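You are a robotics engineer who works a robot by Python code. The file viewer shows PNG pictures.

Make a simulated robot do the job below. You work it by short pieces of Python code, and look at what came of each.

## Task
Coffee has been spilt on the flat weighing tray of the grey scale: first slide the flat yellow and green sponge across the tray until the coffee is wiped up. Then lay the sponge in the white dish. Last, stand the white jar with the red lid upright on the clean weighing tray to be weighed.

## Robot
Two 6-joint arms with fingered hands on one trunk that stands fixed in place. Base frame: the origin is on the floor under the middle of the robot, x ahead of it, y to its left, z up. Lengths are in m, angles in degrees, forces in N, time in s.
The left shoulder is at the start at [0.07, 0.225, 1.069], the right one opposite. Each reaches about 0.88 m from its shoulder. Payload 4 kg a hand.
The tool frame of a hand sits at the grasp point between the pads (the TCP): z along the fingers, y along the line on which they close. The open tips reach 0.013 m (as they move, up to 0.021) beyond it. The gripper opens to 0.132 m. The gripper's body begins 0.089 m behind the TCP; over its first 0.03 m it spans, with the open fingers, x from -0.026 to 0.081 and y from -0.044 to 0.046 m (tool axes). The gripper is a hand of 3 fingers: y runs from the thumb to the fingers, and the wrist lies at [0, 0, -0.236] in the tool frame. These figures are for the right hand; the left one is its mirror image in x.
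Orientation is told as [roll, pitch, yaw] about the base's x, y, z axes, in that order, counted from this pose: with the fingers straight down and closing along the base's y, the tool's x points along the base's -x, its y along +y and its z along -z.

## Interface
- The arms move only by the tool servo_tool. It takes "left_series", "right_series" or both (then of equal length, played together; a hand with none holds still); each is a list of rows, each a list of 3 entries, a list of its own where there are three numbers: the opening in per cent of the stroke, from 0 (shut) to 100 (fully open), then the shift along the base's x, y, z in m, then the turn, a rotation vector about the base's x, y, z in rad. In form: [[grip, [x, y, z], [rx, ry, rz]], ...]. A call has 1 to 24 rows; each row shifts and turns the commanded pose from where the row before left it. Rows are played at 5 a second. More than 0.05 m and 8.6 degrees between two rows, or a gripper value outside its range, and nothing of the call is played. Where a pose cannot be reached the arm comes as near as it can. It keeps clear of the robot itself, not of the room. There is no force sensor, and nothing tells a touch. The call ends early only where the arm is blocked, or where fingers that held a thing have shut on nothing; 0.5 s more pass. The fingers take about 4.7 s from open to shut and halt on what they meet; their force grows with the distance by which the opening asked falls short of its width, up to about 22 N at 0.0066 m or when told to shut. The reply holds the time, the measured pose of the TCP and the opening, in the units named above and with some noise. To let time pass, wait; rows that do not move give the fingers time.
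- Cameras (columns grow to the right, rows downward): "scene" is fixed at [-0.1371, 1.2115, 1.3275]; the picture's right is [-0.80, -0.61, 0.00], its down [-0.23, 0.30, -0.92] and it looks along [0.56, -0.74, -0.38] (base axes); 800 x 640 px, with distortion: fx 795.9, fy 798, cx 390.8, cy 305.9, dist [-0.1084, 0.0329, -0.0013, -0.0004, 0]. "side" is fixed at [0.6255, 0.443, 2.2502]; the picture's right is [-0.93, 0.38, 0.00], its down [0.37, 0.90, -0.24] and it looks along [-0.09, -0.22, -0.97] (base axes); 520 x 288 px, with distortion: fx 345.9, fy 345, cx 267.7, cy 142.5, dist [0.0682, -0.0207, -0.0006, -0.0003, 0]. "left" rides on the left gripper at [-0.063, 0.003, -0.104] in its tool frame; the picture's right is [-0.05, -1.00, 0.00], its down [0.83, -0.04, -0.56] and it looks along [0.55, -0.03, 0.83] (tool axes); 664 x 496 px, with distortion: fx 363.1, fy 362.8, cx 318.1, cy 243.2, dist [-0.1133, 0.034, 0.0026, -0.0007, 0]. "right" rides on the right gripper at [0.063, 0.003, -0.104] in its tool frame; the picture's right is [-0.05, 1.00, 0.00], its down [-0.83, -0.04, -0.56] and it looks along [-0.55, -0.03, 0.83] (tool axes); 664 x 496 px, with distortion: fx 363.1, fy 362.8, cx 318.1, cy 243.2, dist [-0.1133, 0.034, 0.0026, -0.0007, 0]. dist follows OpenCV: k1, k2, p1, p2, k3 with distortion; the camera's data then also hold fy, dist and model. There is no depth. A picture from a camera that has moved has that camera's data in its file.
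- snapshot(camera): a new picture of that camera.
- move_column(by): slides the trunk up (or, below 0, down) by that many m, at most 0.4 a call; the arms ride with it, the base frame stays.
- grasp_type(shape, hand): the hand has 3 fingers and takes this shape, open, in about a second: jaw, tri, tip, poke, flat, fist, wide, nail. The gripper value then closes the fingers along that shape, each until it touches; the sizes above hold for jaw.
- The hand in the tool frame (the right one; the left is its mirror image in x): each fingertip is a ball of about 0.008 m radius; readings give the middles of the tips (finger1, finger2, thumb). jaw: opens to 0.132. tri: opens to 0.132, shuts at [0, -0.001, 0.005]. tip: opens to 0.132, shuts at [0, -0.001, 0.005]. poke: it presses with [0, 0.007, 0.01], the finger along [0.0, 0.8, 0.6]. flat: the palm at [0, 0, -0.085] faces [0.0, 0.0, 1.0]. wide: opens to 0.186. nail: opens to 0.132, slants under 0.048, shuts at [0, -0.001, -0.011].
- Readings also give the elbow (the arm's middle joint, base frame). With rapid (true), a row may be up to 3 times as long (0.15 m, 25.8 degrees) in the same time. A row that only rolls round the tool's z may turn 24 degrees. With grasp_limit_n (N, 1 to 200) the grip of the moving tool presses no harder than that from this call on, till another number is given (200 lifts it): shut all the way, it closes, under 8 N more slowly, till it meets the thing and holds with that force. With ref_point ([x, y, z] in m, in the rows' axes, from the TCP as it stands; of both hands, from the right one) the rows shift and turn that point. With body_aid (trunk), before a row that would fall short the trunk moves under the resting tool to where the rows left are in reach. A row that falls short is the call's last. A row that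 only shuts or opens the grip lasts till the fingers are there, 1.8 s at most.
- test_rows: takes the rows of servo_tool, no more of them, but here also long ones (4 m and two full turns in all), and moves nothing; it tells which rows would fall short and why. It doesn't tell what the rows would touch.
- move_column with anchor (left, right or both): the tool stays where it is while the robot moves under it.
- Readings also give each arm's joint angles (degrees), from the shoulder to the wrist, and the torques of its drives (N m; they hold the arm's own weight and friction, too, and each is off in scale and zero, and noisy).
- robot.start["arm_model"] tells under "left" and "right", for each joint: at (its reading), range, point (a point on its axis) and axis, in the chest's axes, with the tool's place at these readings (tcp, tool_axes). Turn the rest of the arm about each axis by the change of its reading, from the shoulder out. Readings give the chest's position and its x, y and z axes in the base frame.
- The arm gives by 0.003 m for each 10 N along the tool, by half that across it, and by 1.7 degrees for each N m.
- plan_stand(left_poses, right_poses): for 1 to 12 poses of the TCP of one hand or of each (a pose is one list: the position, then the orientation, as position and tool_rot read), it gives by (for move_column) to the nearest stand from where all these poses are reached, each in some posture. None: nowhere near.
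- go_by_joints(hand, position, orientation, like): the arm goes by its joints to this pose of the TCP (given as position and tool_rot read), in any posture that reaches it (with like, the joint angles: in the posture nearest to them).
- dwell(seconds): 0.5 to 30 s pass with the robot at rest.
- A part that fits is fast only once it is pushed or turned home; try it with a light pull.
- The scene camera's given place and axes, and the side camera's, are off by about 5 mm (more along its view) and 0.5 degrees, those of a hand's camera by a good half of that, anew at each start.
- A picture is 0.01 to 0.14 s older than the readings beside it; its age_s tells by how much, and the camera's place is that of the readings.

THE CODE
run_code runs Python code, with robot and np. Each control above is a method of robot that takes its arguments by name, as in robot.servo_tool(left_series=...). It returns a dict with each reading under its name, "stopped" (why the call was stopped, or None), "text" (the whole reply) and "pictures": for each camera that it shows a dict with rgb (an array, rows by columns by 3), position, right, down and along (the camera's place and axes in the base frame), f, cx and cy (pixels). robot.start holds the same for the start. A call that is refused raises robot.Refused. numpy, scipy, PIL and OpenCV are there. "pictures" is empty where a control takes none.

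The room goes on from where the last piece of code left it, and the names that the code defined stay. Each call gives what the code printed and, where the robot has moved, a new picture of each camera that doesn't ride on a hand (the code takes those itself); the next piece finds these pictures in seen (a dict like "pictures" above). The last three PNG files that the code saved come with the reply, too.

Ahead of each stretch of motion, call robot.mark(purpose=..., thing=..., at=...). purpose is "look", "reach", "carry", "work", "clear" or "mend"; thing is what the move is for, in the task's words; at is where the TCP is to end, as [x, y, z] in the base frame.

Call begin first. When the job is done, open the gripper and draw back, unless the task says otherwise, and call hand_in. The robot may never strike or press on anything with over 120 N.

Request:
begin()

```text
The code runs in /workdir/runs/start0.
t: 0.0
left_position: [0.6585, 0.225, 0.9663]
left_tool_rot: [0.1, 0.0, 0.0]
left_opening: 0.132
left_shape: jaw
left_fingertips: [[-0.0118, 0.0742, 0.0046], [0.0121, 0.0737, 0.0053], [-0.0002, -0.0752, 0.0039]]
left_joint angles: [134.0, 0.0, 0.0, 59.5, 0.0, -73.5, 89.9]
left_joint torques: [17.78, -0.28, 0.16, -5.76, 0.03, 0.06, -0.07]
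left_elbow: [0.3248, 0.2212, 1.2713]
right_position: [0.626, -0.4231, 0.9384]
right_tool_rot: [0.2, -0.2, 0.6]
right_opening: 0.1318
right_shape: jaw
right_fingertips: [[0.012, 0.0735, 0.0051], [-0.0113, 0.0732, 0.0048], [-0.0001, -0.0749, 0.0045]]
right_joint angles: [135.1, 23.4, 0.0, 61.4, -16.7, -70.9, -102.3]
right_joint torques: [17.41, -4.47, -1.41, -6.69, 0.25, -0.09, -0.12]
right_elbow: [0.2989, -0.3548, 1.2607]
trunk travel left (down, up): [-0.602, 0.238]
chest position: [0.0203, -0.0005, 1.0685]
chest axes: [[0.9998, 0.0, -0.0192], [0.0, 1.0, 0.0], [0.0192, 0.0, 0.9998]]
at 0 s; pictures: scene, side
```

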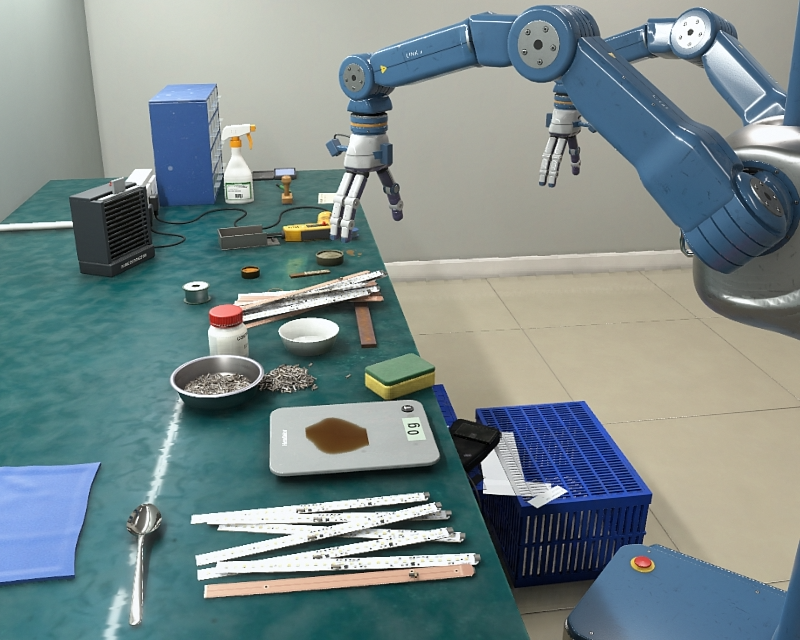

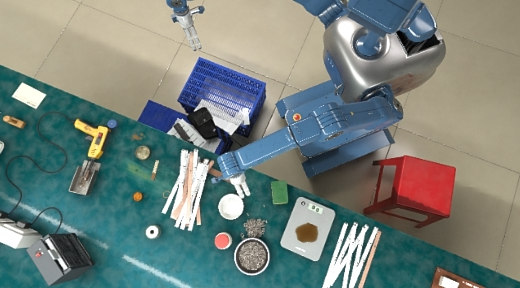

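```python
import cv2, json
from PIL import Image
print(robot.start.keys())
print(robot.start['arm_model'])
P={}
for c in ['scene','side','left','right']:
    r=robot.snapshot(camera=c)
    P[c]=r['pictures'][c]
    print(c,{k:v for k,v in P[c].items() if k!='rgb'})
def save(pic,name,box=None,s=1):
    im=pic['rgb'] if isinstance(pic,dict) else pic
    if box: im=im[box[1]:box[3],box[0]:box[2]]
    im=cv2.resize(np.ascontiguousarray(im),None,fx=s,fy=s,interpolation=cv2.INTER_CUBIC)
    Image.fromarray(im).save(name)
save(P['scene'],'a.png',(150,280,470,500),4)
save(P['side'],'b.png',(200,165,350,288),7)
save(P['left'],'c.png',None,1.6)
```

```text
dict_keys(['stopped', 'text', 't', 'left_position', 'left_tool_rot', 'left_opening', 'left_shape', 'left_fingertips', 'left_joint angles', 'left_joint torques', 'left_elbow', 'right_position', 'right_tool_rot', 'right_opening', 'right_shape', 'right_fingertips', 'right_joint angles', 'right_joint torques', 'right_elbow', 'trunk travel left (down, up)', 'chest position', 'chest axes', 'pictures', 'arm_model'])
{'left': {'at': [134.04, 0.04, 0.0, 59.48, -0.01, -73.47, 89.93], 'range': [[-66.0, 170.0], [-23.0, 147.0], [0.0, 0.0], [2.0, 144.0], [-164.0, 164.0], [-115.0, 115.0], [-172.0, 172.0]], 'point': [[0.0494, 0.155, 0.0014], [0.0494, 0.225, 0.0014], [0.1177, 0.2251, 0.07], [0.2982, 0.2252, 0.2088], [0.404, 0.2253, 0.2127], [0.6132, 0.2254, 0.1593], [0.6153, 0.2253, 0.1043]], 'axis': [[0.0, -1.0, 0.0], [-0.7088, 0.0, 0.7054], [0.0, 0.0, 0.0], [-0.0005, 1.0, -0.0005], [-0.9688, -0.0003, 0.2477], [0.0004, -1.0, 0.0003], [-0.0381, 0.0003, 0.9993]], 'slides': [False, False, False, False, False, False, False], 'tcp': [0.6222, 0.2253, -0.0769], 'tool_axes': [[-0.9993, 0.0008, -0.0381], [0.0008, 1.0, -0.0002], [0.0381, -0.0003, -0.9993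]]}, 'right': {'at': [135.08, 23.44, 0.0, 61.37, -16.74, -70.9, -102.31], 'range': [[-66.0, 170.0], [-23.0, 147.0], [0.0, 0.0], [2.0, 144.0], [-164.0, 164.0], [-115.0, 115.0], [-172.0, 172.0]], 'point': [[0.0494, -0.155, 0.0014], [0.0494, -0.225, 0.0014], [0.1109, -0.2635, 0.0654], [0.2759, -0.3533, 0.1942], [0.3775, -0.3831, 0.192], [0.58, -0.4243, 0.1293], [0.5822, -0.4241, 0.0744]], 'axis': [[0.0, -1.0, 0.0], [0.7216, 0.0, -0.6923], [0.0, 0.0, 0.0], [0.2754, 0.9175, 0.287], [0.9377, -0.1906, -0.2905], [-0.2027, -0.9792, -0.0119], [0.0402, 0.0038, -0.9992]], 'slides': [False, False, False, False, False, False, False], 'tcp': [0.5895, -0.4234, -0.1068], 'tool_axes': [[-0.9991, -0.0105, -0.0403], [-0.0106, 0.9999, 0.0034], [0.0402, 0.0038, -0.9992]]}}
scene {'position': array([-0.1371,  1.2115,  1.3275]), 'right': array([-0.7953, -0.6062,  0.    ]), 'down': array([-0.2307,  0.3027, -0.9247]), 'along': array([ 0.5606, -0.7354, -0.3806]), 'f': 795.9, 'cx': 390.8, 'cy': 305.9, 'fy': 798.0, 'dist': array([-0.1084,  0.0329, -0.0013, -0.0004,  0.    ]), 'model': 'radial', 'age_s': 0.074}
side {'position': array([0.6255, 0.443 , 2.2502]), 'right': array([-0.9261,  0.3772,  0.    ]), 'down': array([ 0.3664,  0.8995, -0.2379]), 'along': array([-0.0897, -0.2203, -0.9713]), 'f': 345.9, 'cx': 267.7, 'cy': 142.5, 'fy': 345.0, 'dist': array([ 0.0682, -0.0207, -0.0006, -0.0003,  0.    ]), 'model': 'radial', 'age_s': 0.09}
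left {'position': array([0.7224, 0.2292, 1.0706]), 'right': array([ 0.0508, -0.9987,  0.001 ]), 'down': array([-0.8298, -0.0417,  0.5565]), 'along': array([-0.5557, -0.0292, -0.8308]), 'f': 363.1, 'cx': 318.1, 'cy': 243.2, 'fy': 362.8, 'dist': array([-0.1133,  0.034 ,  0.0026, -0.0007,  0.    ]), 'model': 'radial', 'age_s': 0.029}
right {'position': array([ 0.5631, -0.4202,  1.0438]), 'right': array([0.0405, 0.9991, 0.0039]), 'down': array([ 0.8304, -0.0359,  0.556 ]), 'along': array([ 0.5557, -0.0193, -0.8311]), 'f': 363.1, 'cx': 318.1, 'cy': 243.2, 'fy': 362.8, 'dist': array([-0.1133,  0.034 ,  0.0026, -0.0007,  0.    ]), 'model': 'radial', 'age_s': 0.03}
at 0 s; pictures: a.png, b.png, c.png
```

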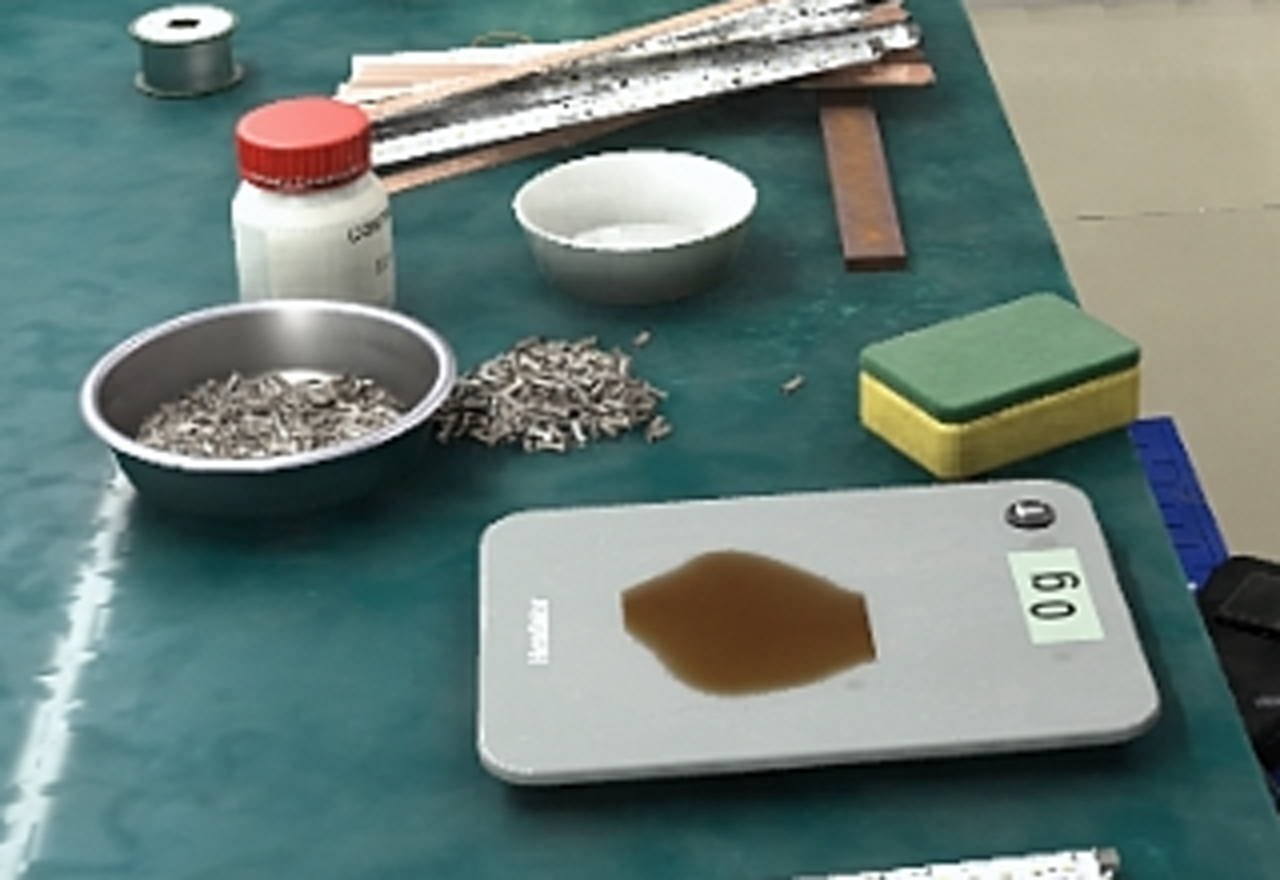

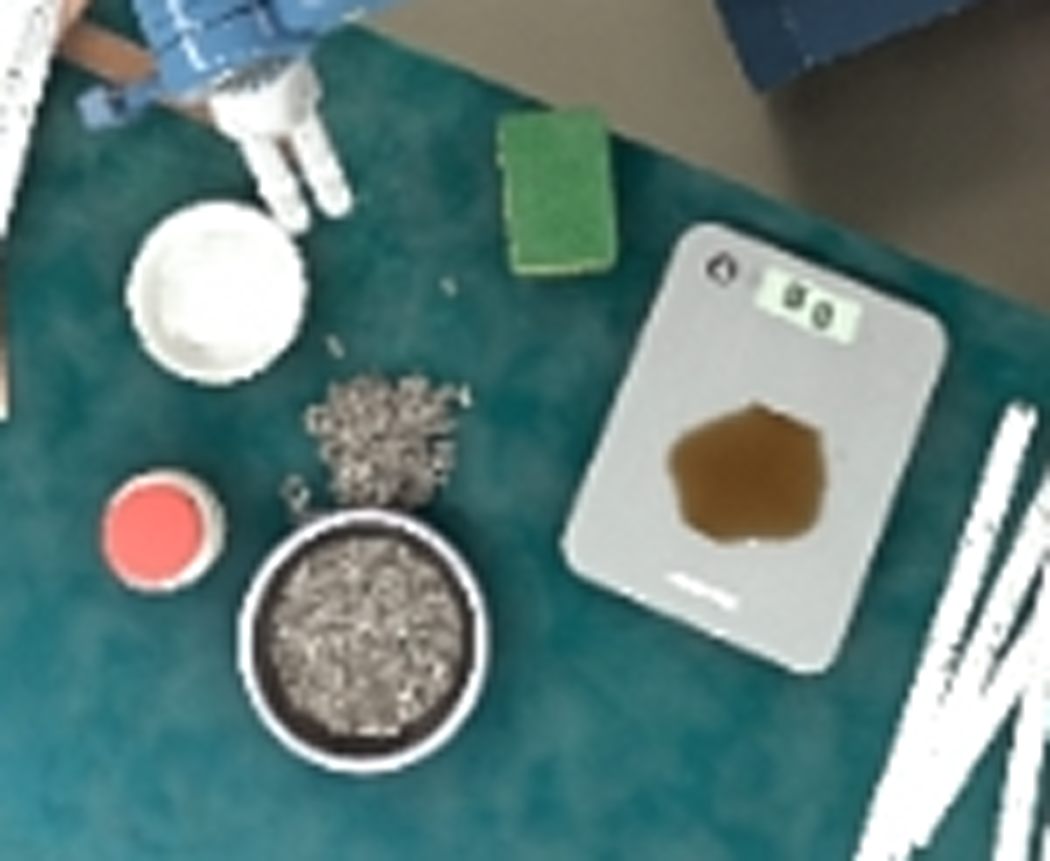

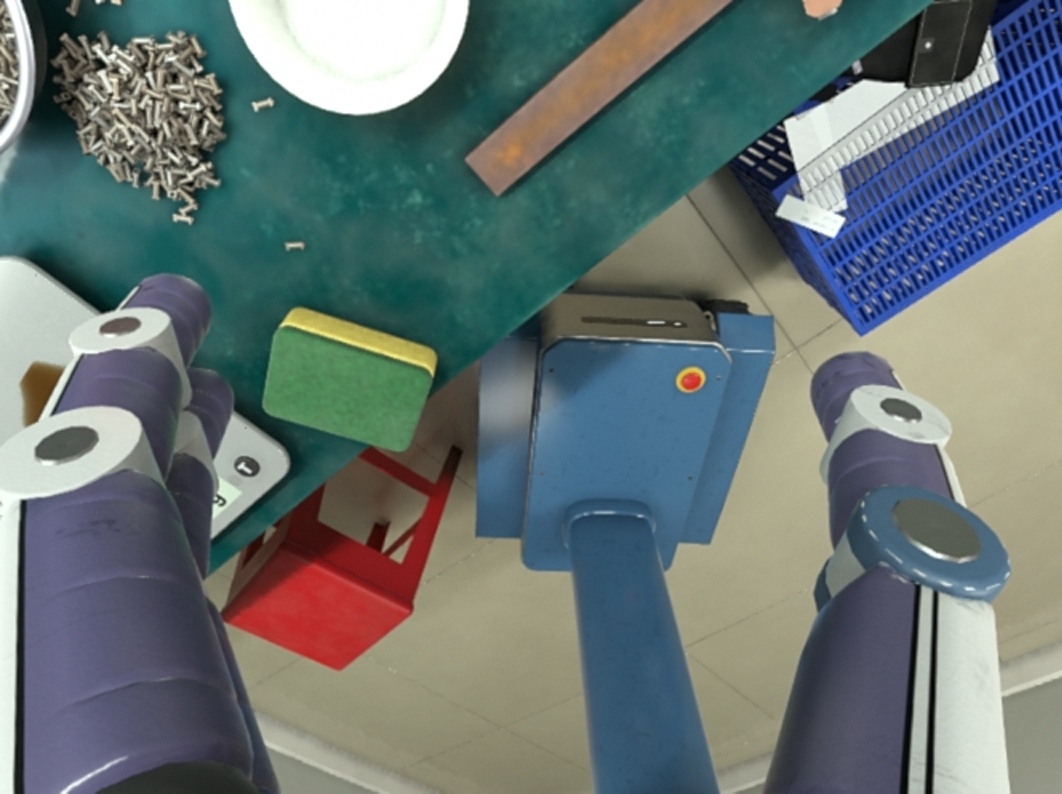

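```python
def KD(p):
    return np.array([[p['f'],0,p['cx']],[0,p.get('fy',p['f']),p['cy']],[0,0,1.]]),np.array(p['dist'],float)
def Rc(p):
    M=np.array([p['right'],p['down'],p['along']],float)
    U,S,Vt=np.linalg.svd(M); return U@Vt
def ray(p,uv):
    K,D=KD(p)
    n=cv2.undistortPointsIter(np.array([[uv]],float),K,D,None,None,(3,50,1e-10))[0,0]
    d=Rc(p).T@np.array([n[0],n[1],1]); return np.array(p['position'],float),d/np.linalg.norm(d)
def onz(p,uv,z):
    o,d=ray(p,uv); return o+d*(z-o[2])/d[2]
def proj(p,X):
    K,D=KD(p); X=np.atleast_2d(np.array(X,float))
    Xc=(X-p['position'])@Rc(p).T
    return cv2.projectPoints(Xc,np.zeros(3),np.zeros(3),K,D)[0][:,0]
def tri(obs):
    A=np.zeros((3,3));b=np.zeros(3)
    for p,uv in obs:
        o,d=ray(p,uv);M=np.eye(3)-np.outer(d,d);A+=M;b+=M@o
    X=np.linalg.solve(A,b)
    return X,[np.round(proj(p,X)[0]-uv,1) for p,uv in obs]
np.set_printoptions(precision=4,suppress=True,linewidth=150)
def un(uv,box,s): return ((uv[0]+.5)/s-.5+box[0],(uv[1]+.5)/s-.5+box[1])
S=lambda u,v:(P['scene'],un((u,v),(150,280),4))
T=lambda u,v:(P['side'],un((u,v),(200,165),7))
L=lambda u,v:(P['left'],un((u,v),(0,0),1.6))
for n,o in dict(screw1=[S(792,384),T(449,287),L(294,245)],screw2=[S(641,339),T(335,346),L(263,104)],
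   button=[S(1030,513),T(722,268),L(247,466)],
   barA=[S(846,260),L(466,159)],barB=[S(906,259),L(498,196)],
   spA=[S(858,355),T(510,268),L(281,322)],spB=[S(945,415),T(617,266),L(260,412)],spC=[S(1143,350),T(607,108),L(408,455)],spD=[S(1047,290),T(498,115),L(436,368)],
   lid=[S(303,122),T(152,532)],dish=[S(635,198),T(217,291)],stain=[S(745,622),T(750,476)],bowl=[S(268,385),T(364,640)]).items():
    print(n,*tri(o))
    if len(o)==3: print('    ',tri([o[0],o[2]])[0],tri([o[0],o[1]])[0],tri([o[1],o[2]])[0])
```

```text
screw1 [0.6038 0.3521 0.742 ] [array([ 0.4, -0.5]), array([ 0.7, -0.5]), array([-2. , -4.1])]
     [0.6016 0.3523 0.742 ] [0.6064 0.3521 0.7402] [0.6046 0.351  0.7474]
screw2 [0.6814 0.3586 0.7403] [array([-0.3, -0.1]), array([ 0.7, -0.5]), array([-1.2, -3.7])]
     [0.6793 0.3586 0.7406] [0.6836 0.3582 0.7391] [0.6817 0.3584 0.7423]
button [0.4468 0.4047 0.7624] [array([ 1. , -1.3]), array([ 0.6, -0.6]), array([-2.5, -3.9])]
     [0.4442 0.4049 0.7624] [0.4492 0.4053 0.7596] [0.4485 0.4029 0.7677]
barA [0.6557 0.2509 0.7436] [array([ 1.8, -0.3]), array([-2.3, -2.8])]
barB [0.6364 0.233  0.7433] [array([ 2. , -0.4]), array([-2.5, -3.1])]
spA [0.5659 0.3569 0.7688] [array([ 0.3, -0.7]), array([ 0.7, -0.6]), array([-2.1, -3.9])]
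     [0.5635 0.357  0.7687] [0.5682 0.357  0.7668] [0.5671 0.3558 0.7739]
spB [0.5047 0.38   0.7732] [array([ 0.6, -1.4]), array([ 0.9, -0.7]), array([-2.7, -5.3])]
     [0.5011 0.3806 0.7731] [0.5079 0.3802 0.7696] [0.5071 0.3781 0.7808]
spC [0.475  0.2887 0.7734] [array([ 2.2, -1.8]), array([ 0.4, -0.8]), array([-5.1, -5.7])]
     [0.4734 0.2874 0.7732] [0.4776 0.2911 0.7703] [0.4767 0.2871 0.7813]
spD [0.5389 0.2674 0.7704] [array([ 0.9, -0.7]), array([ 0.2, -0.7]), array([-3.7, -3.5])]
     [0.5379 0.2661 0.7703] [0.5404 0.2693 0.7694] [0.5399 0.2669 0.7753]
lid [0.8128 0.4189 0.8235] [array([-1.2,  0. ]), array([ 0.2, -0.5])]
dish [0.7364 0.3029 0.7688] [array([-1. ,  0.1]), array([ 0.2, -0.4])]
stain [0.4825 0.5227 0.7592] [array([-0.8,  0.1]), array([ 0.1, -0.3])]
bowl [0.7266 0.5203 0.7707] [array([-1.7,  0. ]), array([ 0.2, -0.7])]
at 0 s; pictures: none, as the robot has not moved
```

```python
def avg(c,n=8):
    ps=[robot.snapshot(camera=c)['pictures'][c] for i in range(n)]
    p=dict(ps[0]); p['rgb']=np.mean([q['rgb'].astype(float) for q in ps],0).round().astype(np.uint8)
    for k in ['position','right','down','along']: p[k]=np.mean([q[k] for q in ps],0)
    return p
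P0={c:avg(c) for c in ['scene','side','left']}
for n,pts,z in [('dish',[S(513,203),S(758,195),S(640,150),S(635,249),T(127,293),T(306,293),T(217,200),T(217,383)],0.771),
  ('scale',[T(695,212),T(957,321),T(822,684),T(553,560),S(478,513),S(1073,475),S(1172,735),S(480,783)],0.76),
  ('stain',[T(755,403),T(820,428),T(826,492),T(797,536),T(725,545),T(685,521),T(669,465),T(680,437),S(622,595),S(730,548),S(864,595),S(877,658),S(735,697),S(680,684),S(626,630)],0.76),
  ('lid',[S(236,128),S(371,118),T(102,532),T(203,532)],0.8235),
  ('jar',[S(232,210),S(390,200)],0.80),
  ('bowl',[S(80,400),S(456,372),T(238,640),T(490,640),T(364,508),T(364,773)],0.772)]:
    print(n)
    for p,uv in pts: print('  ',onz(p,uv,z))
save(P0['scene'],'a.png',(350,340,450,410),10)
save(P0['scene'],'b.png',(195,295,350,400),8)
save(P0['left'],'c.png',(130,170,310,310),6)
```

```text
dish
   [0.7698 0.3409 0.771 ]
   [0.6918 0.2707 0.771 ]
   [0.7656 0.2653 0.771 ]
   [0.6965 0.3434 0.771 ]
   [0.7877 0.2849 0.771 ]
   [0.6885 0.3256 0.771 ]
   [0.7183 0.2534 0.771 ]
   [0.7563 0.3546 0.771 ]
scale
   [0.4517 0.3689 0.76  ]
   [0.3317 0.4876 0.76  ]
   [0.4918 0.645  0.76  ]
   [0.61   0.5235 0.76  ]
   [0.6051 0.5257 0.76  ]
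   [0.4521 0.3731 0.76  ]
   [0.3284 0.4921 0.76  ]
   [0.4839 0.645  0.76  ]
stain
   [0.4637 0.4861 0.76  ]
   [0.4337 0.5138 0.76  ]
   [0.4455 0.5485 0.76  ]
   [0.4716 0.5649 0.76  ]
   [0.5129 0.5537 0.76  ]
   [0.5293 0.5325 0.76  ]
   [0.5254 0.4997 0.76  ]
   [0.513  0.4874 0.76  ]
   [0.5257 0.5354 0.76  ]
   [0.5173 0.489  0.76  ]
   [0.46   0.4849 0.76  ]
   [0.4315 0.5134 0.76  ]
   [0.4533 0.5597 0.76  ]
   [0.4726 0.5648 0.76  ]
   [0.5092 0.5512 0.76  ]
lid
   [0.8283 0.439  0.8235]
   [0.7918 0.3976 0.8235]
   [0.8401 0.4097 0.8235]
   [0.7876 0.4314 0.8235]
jar
   [0.8083 0.461  0.8   ]
   [0.7645 0.4148 0.8   ]
bowl
   [0.7695 0.5725 0.772 ]
   [0.6736 0.4686 0.772 ]
   [0.7955 0.4946 0.772 ]
   [0.6608 0.5497 0.772 ]
   [0.7015 0.4541 0.772 ]
   [0.7543 0.5887 0.772 ]
at 0 s; pictures: a.png, b.png, c.png
```

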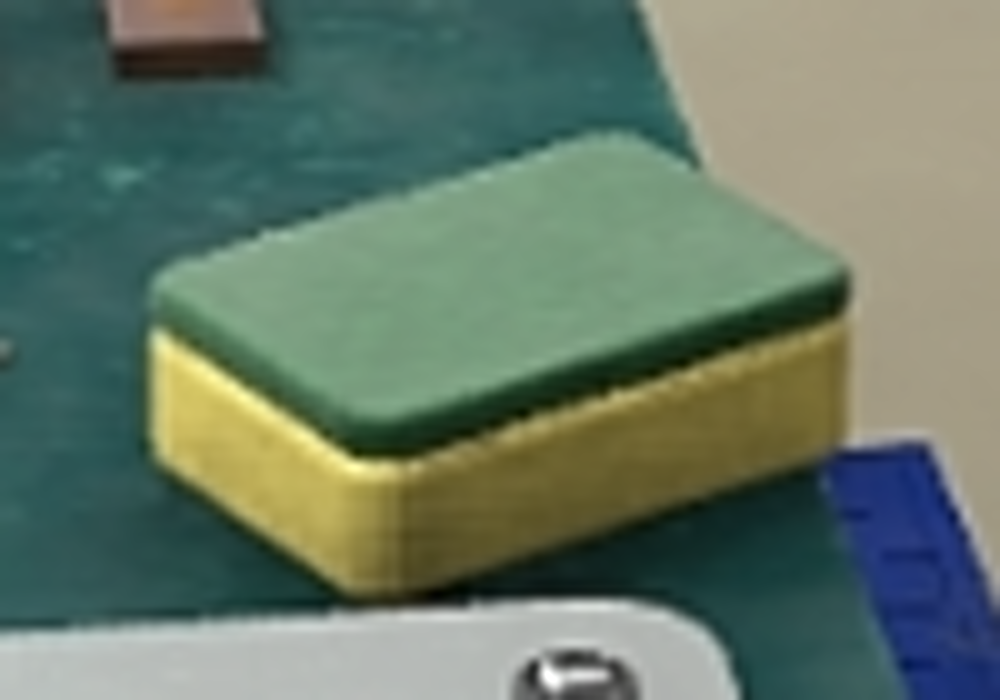

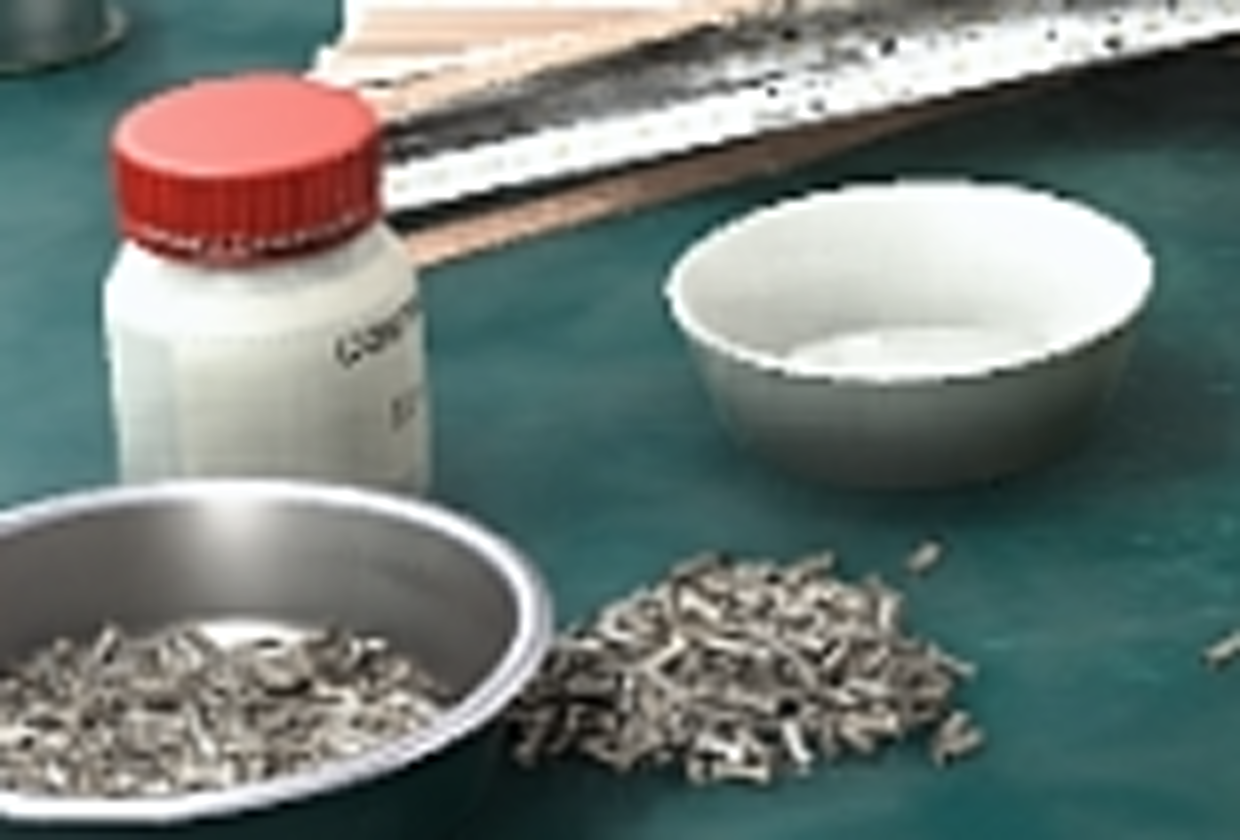

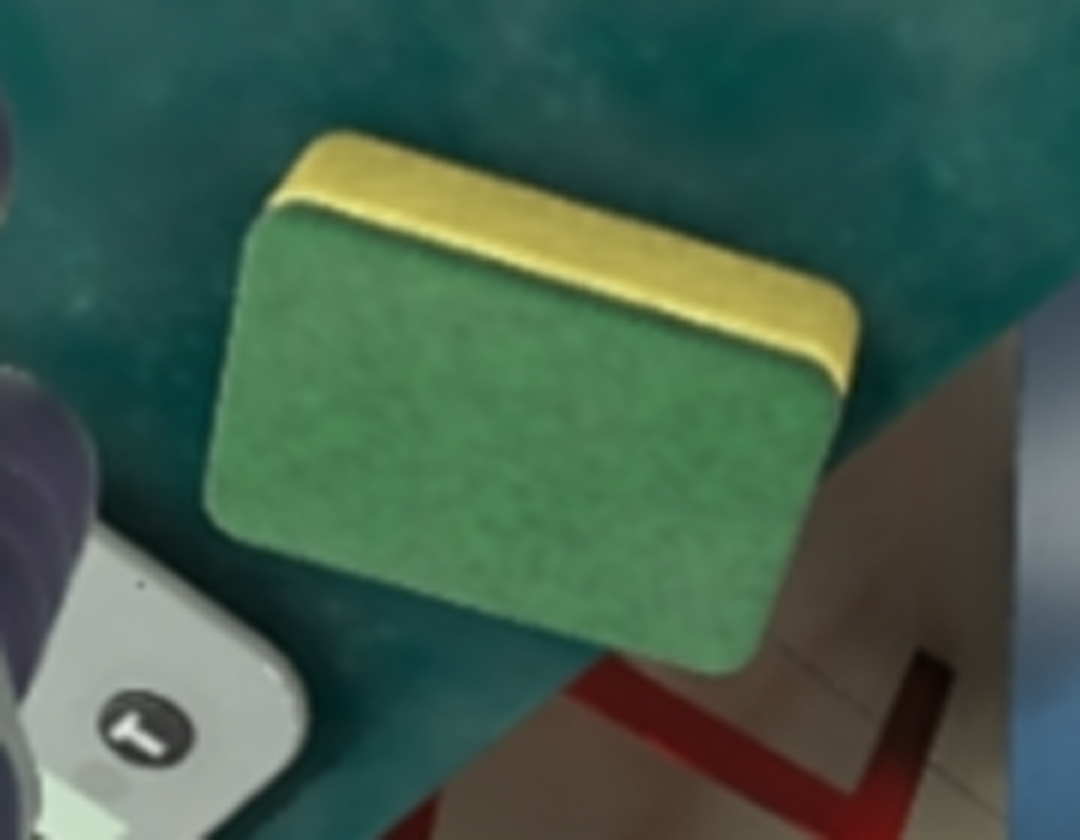

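```python
from scipy.spatial.transform import Rotation as Ro
from scipy.optimize import least_squares
R0=np.diag([-1.,1,-1])
def Rt(rpy): return Ro.from_euler('xyz',rpy,degrees=True).as_matrix()@R0
def rpy(R): return Ro.from_matrix(R@R0.T).as_euler('xyz',degrees=True)
AM=robot.start['arm_model']['left']
st=robot.start
def fk(q,cp=None,ca=None):
    cp=np.array(st['chest position'] if cp is None else cp);ca=np.array(st['chest axes'] if ca is None else ca).T
    R=np.eye(3);t=np.zeros(3);pts=[]
    for i in range(7):
        a=np.array(AM['axis'][i]);p=np.array(AM['point'][i])
        pts.append(cp+ca@(R@p+t))
        if np.linalg.norm(a)<.5: continue
        Q=Ro.from_rotvec(a/np.linalg.norm(a)*np.radians(q[i]-AM['at'][i])).as_matrix()
        t=t+R@(p-Q@p);R=R@Q
    return cp+ca@(R@np.array(AM['tcp'])+t),ca@R@np.array(AM['tool_axes']).T,pts
print(fk(st['left_joint angles'])[:2],st['left_position'])
idx=[0,1,3,4,5,6]
def ik(pos,R,q0,dz=0):
    cp=np.array(st['chest position'])+[0,0,dz]
    def full(x):
        q=np.zeros(7);q[idx]=x;return q
    def f(x):
        p,Q,_=fk(full(x),cp);return np.r_[(p-pos)*10,Ro.from_matrix(Q@R.T).as_rotvec()]
    rg=np.array(AM['range'])[idx]
    s=least_squares(f,np.clip(np.array(q0)[idx],rg[:,0]+.1,rg[:,1]-.1),bounds=(rg[:,0],rg[:,1]))
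    return full(s.x),np.linalg.norm(s.fun)
for dz in [0,-0.1,-0.2]:
    q=st['left_joint angles'];print('dz',dz)
    for n,p,o in [('sp',[.521,.323,.772],[0,0,73]),('w0',[.52,.485,.79],[0,0,45]),('w1',[.445,.56,.79],[0,0,45]),('dish',[.74,.304,.79],[0,-22,10]),('jar',[.805,.417,.80],[0,-48,15]),('mid',[.65,.47,.88],[0,-48,25]),('put',[.48,.52,.82],[0,-48,35])]:
        q,e=ik(np.array(p),Rt(o),q,dz);print(n,q.round(0),round(e,3))
im=P0['scene']['rgb'].copy();s=6;box=(310,140,420,260)
im=cv2.resize(im[box[1]:box[3],box[0]:box[2]],None,fx=s,fy=s,interpolation=cv2.INTER_CUBIC)
for t in st['left_fingertips']:
    X=np.array(st['left_position'])+Rt(st['left_tool_rot'])@t
    uv=(proj(P0['scene'],X)[0]-box[:2]+.5)*s-.5
    d=np.dot(X-P0['scene']['position'],P0['scene']['along'])
    cv2.circle(im,tuple(int(x) for x in uv.round()),int(.008*796/d*s),(255,0,0),1)
Image.fromarray(im).save('a.png')
im=P0['scene']['rgb'].copy();s=8;box=(520,110,600,200)
im=cv2.resize(im[box[1]:box[3],box[0]:box[2]],None,fx=s,fy=s,interpolation=cv2.INTER_CUBIC)
for t in st['right_fingertips']:
    X=np.array(st['right_position'])+Rt(st['right_tool_rot'])@t
    uv=(proj(P0['scene'],X)[0]-box[:2]+.5)*s-.5
    d=np.dot(X-P0['scene']['position'],P0['scene']['along'])
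    cv2.circle(im,tuple(int(x) for x in uv.round()),int(.008*796/d*s),(255,0,0),1)
Image.fromarray(im).save('b.png')
im=cv2.resize(P0['left']['rgb'],None,fx=2,fy=2,interpolation=cv2.INTER_CUBIC)
for t in st['left_fingertips']:
    X=np.array(st['left_position'])+Rt(st['left_tool_rot'])@t
    uv=(proj(P0['left'],X)[0]+.5)*2-.5
    d=np.dot(X-P0['left']['position'],P0['left']['along'])
    cv2.circle(im,tuple(int(x) for x in uv.round()),int(.008*363/d*2),(255,0,0),1)
Image.fromarray(im).save('c.png')
print(robot.plan_stand(left_poses=[[.521,.323,.772,0,0,73],[.52,.485,.79,0,0,45],[.445,.56,.79,0,0,45],[.74,.304,.79,0,-22,10],[.805,.417,.80,0,-48,15],[.48,.52,.82,0,-48,35]])['text'])
```

```text
(array([0.6406, 0.2245, 0.9792]), array([[-0.9999,  0.0018,  0.0173],
       [ 0.0018,  1.    ,  0.    ],
       [-0.0173,  0.0001, -0.9999]])) [0.6585, 0.225, 0.9663]
dz 0
sp [132.  19.   0.  98. -22. -35. 167.] 0.0
w0 [133.  41.   0.  82. -36. -50. 128.] 0.0
w1 [150.  66.   0.  87. -64. -61. 132.] 0.0
dish [113.   7.   0.  58.  -7. -33.  98.] 0.0
jar [107.  16.   0.  55. -41.  -4. 127.] 0.0
mid [ 142.   35.    0.   95. -100.  -20.  172.] 0.126
put [ 166.   95.    0.  124. -150.  -77.  172.] 0.16
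dz -0.1
sp [145.  19.   0.  98. -21. -47. 167.] 0.0
w0 [146.  41.   0.  82. -38. -62. 129.] 0.0
w1 [164.  65.   0.  87. -64. -76. 132.] 0.0
dish [123.   7.   0.  58.  -8. -43.  98.] 0.0
jar [120.  17.   0.  60. -29. -12. 112.] 0.0
mid [ 154.   35.    0.   99. -100.  -26.  171.] 0.0
put [ 170.   65.    0.  121. -119.  -70.  172.] 0.287
dz -0.2
sp [155.  17.   0.  93. -18. -61. 164.] 0.0
w0 [153.  37.   0.  75. -34. -75. 126.] 0.0
w1 [169.  56.   0.  80. -55. -84. 127.] 0.0
dish [129.   7.   0.  51.  -7. -56.  97.] 0.0
jar [128.  16.   0.  57. -21. -23. 104.] 0.0
mid [162.  31.   0.  93. -71. -31. 144.] 0.0
put [170.  39.   0. 113. -95. -65. 172.] 0.429
by: None
at 0 s; pictures: scene, side, a.png, b.png, c.png
```

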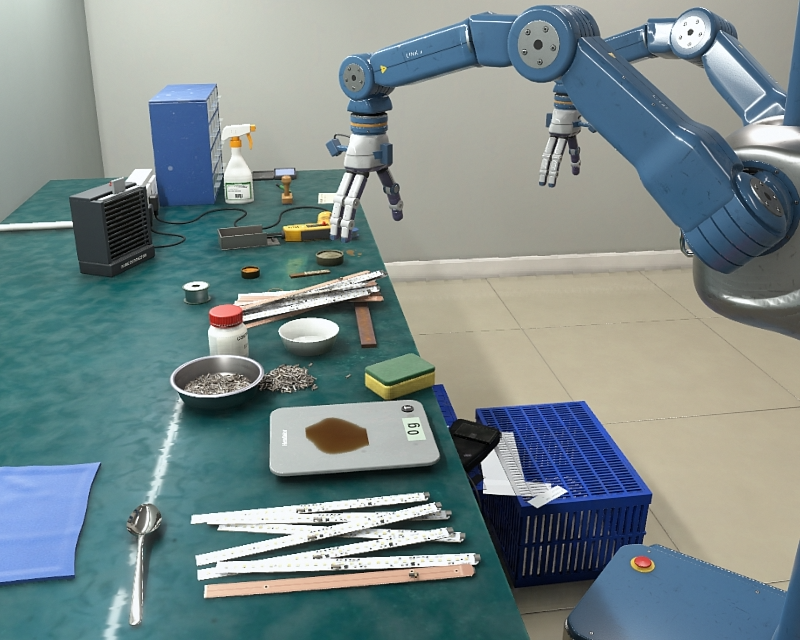

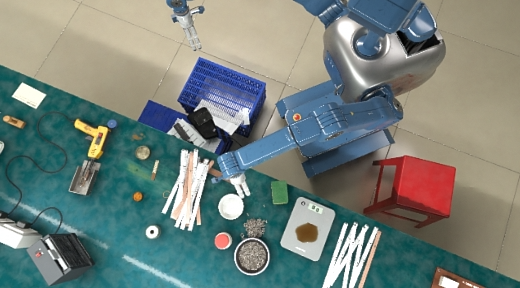

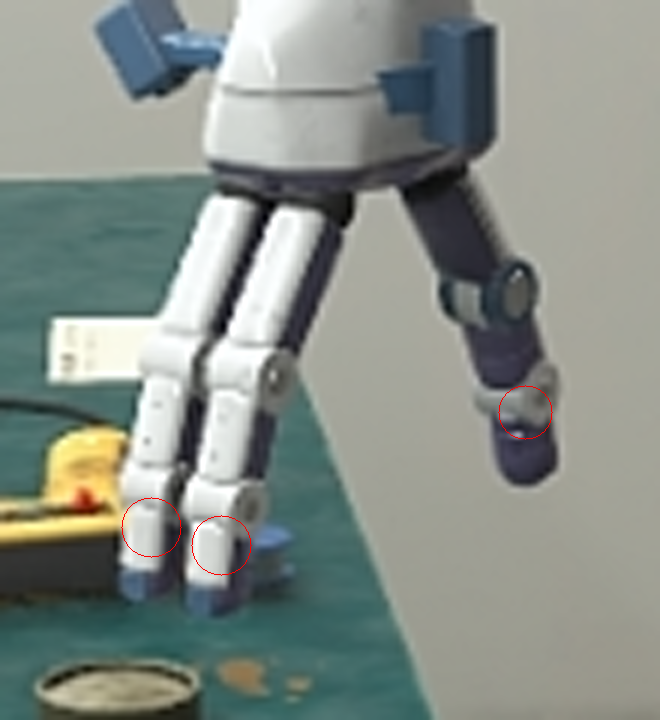

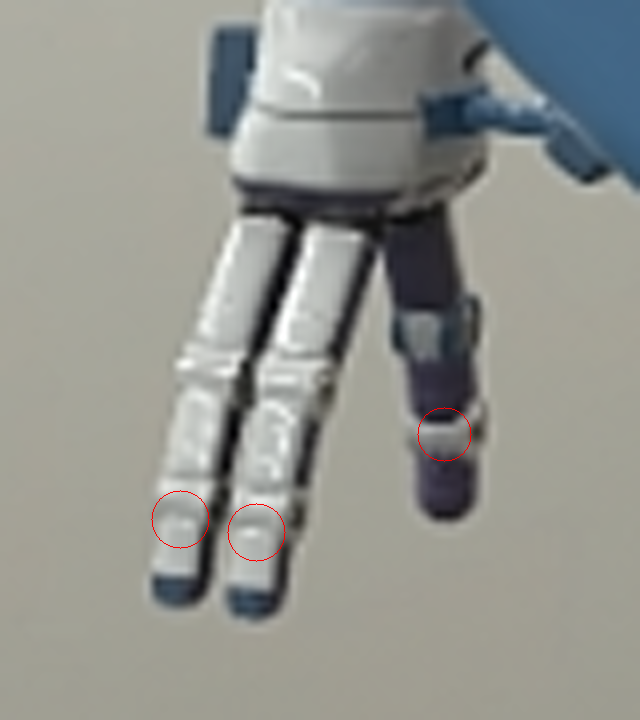

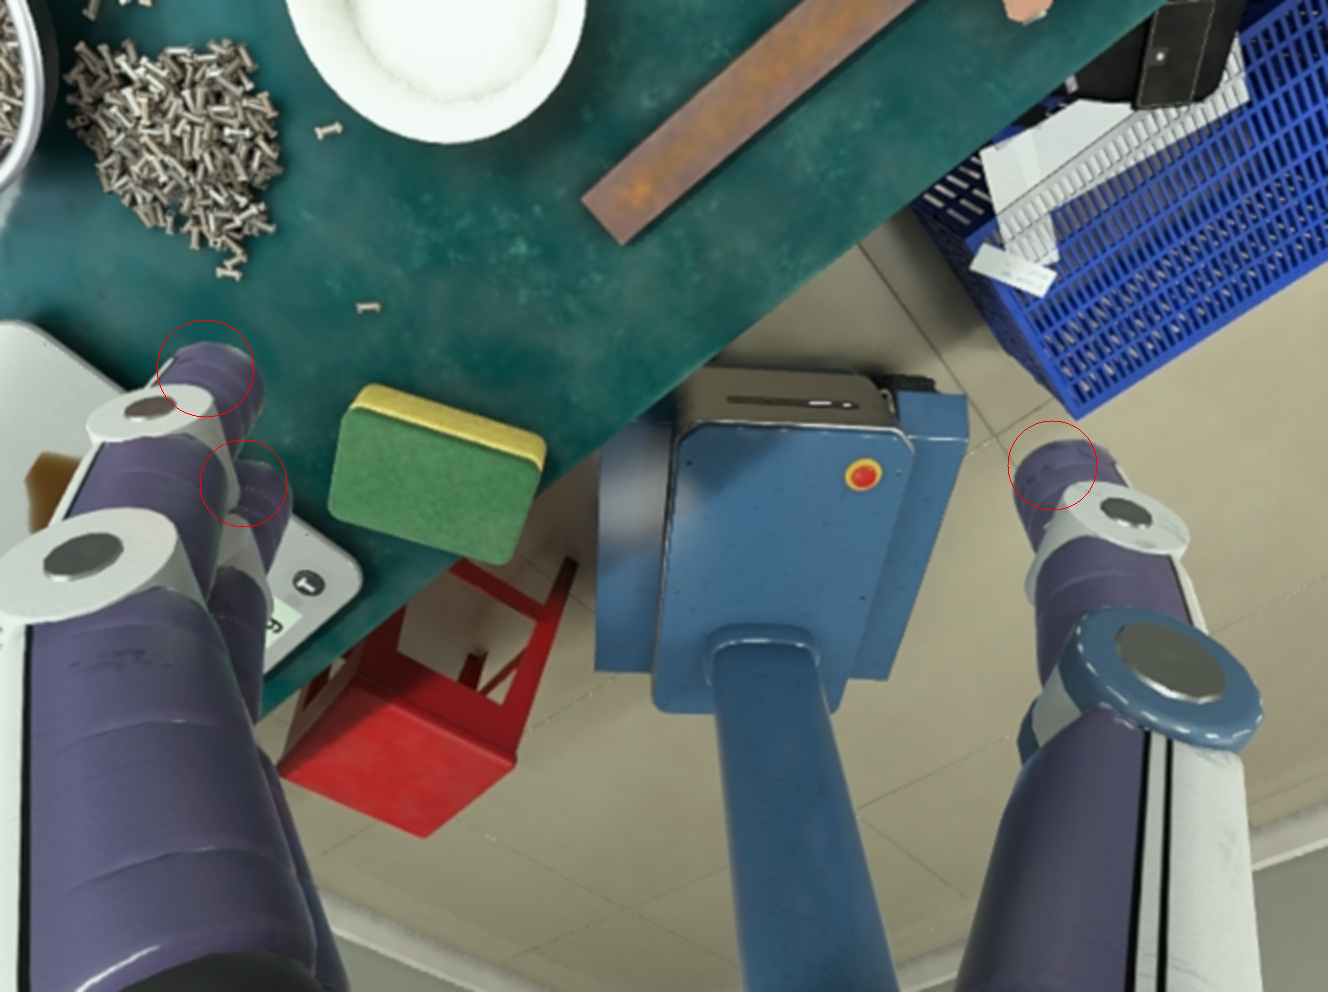

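```python
cp=np.array(st['chest position']);ca=np.array(st['chest axes']).T
for h in ['left','right']:
    A=st['arm_model'][h]
    print(h,cp+ca@A['tcp'],st[h+'_position'],cp+ca@A['point'][3],st[h+'_elbow'],cp+ca@A['point'][5],rpy(ca@np.array(A['tool_axes']).T))
r=robot.snapshot(camera='side');print(r['text'])
def overlay(p,name,box,s,pts=(),circ=(),lines=()):
    im=cv2.resize(np.ascontiguousarray(p['rgb'][box[1]:box[3],box[0]:box[2]]),None,fx=s,fy=s,interpolation=cv2.INTER_CUBIC)
    f=lambda X:((proj(p,X)-box[:2]+.5)*s-.5)
    for X,c in pts:
        cv2.drawMarker(im,tuple(int(x) for x in f(X)[0].round()),c,cv2.MARKER_CROSS,14,1)
    for X,r_ in circ:
        d=np.dot(X-p['position'],p['along'])
        cv2.circle(im,tuple(int(x) for x in f(X)[0].round()),int(r_*p['f']/d*s),(255,0,0),1)
    for Ls,c in lines:
        cv2.polylines(im,[(f(Ls)*16).round().astype(np.int32)],False,c,1,cv2.LINE_AA,4)
    Image.fromarray(im).save(name)
def tips(r,h='left'): return [np.array(r[h+'_position'])+Rt(r[h+'_tool_rot'])@t for t in r[h+'_fingertips']]
pts=[]
for h in ['left','right']:
    A=st['arm_model'][h]
    pts+=[(cp+ca@A['point'][i],(255,255,0)) for i in [1,3,5]]+[(cp+ca@A['tcp'],(255,255,0))]
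    pts+=[(np.array(st[h+'_position'])+[0,0,.236],(255,0,0)),(np.array(st[h+'_position']),(255,0,0))]
circ=[(X,.008) for h in ['left','right'] for X in tips(st,h)]
overlay(P0['scene'],'a.png',(300,0,800,280),3,pts,circ)
overlay(P0['side'],'b.png',(205,135,275,205),14,pts,circ)
overlay(P0['side'],'c.png',(160,0,220,60),14,pts,circ)
```

```text
left [0.6409 0.2248 0.9797] [0.6585, 0.225, 0.9663] [0.3224 0.2247 1.2715] [0.3248, 0.2212, 1.2713] [0.6364 0.2249 1.216 ] [-0.0143 -1.0833 -0.0456]
right [ 0.6076 -0.4239  0.9504] [0.626, -0.4231, 0.9384] [ 0.2999 -0.3538  1.2574] [0.2989, -0.3548, 1.2607] [ 0.6027 -0.4248  1.1866] [ 0.2058 -1.2078  0.6005]
taken
at 0 s; pictures: a.png, b.png, c.png
```

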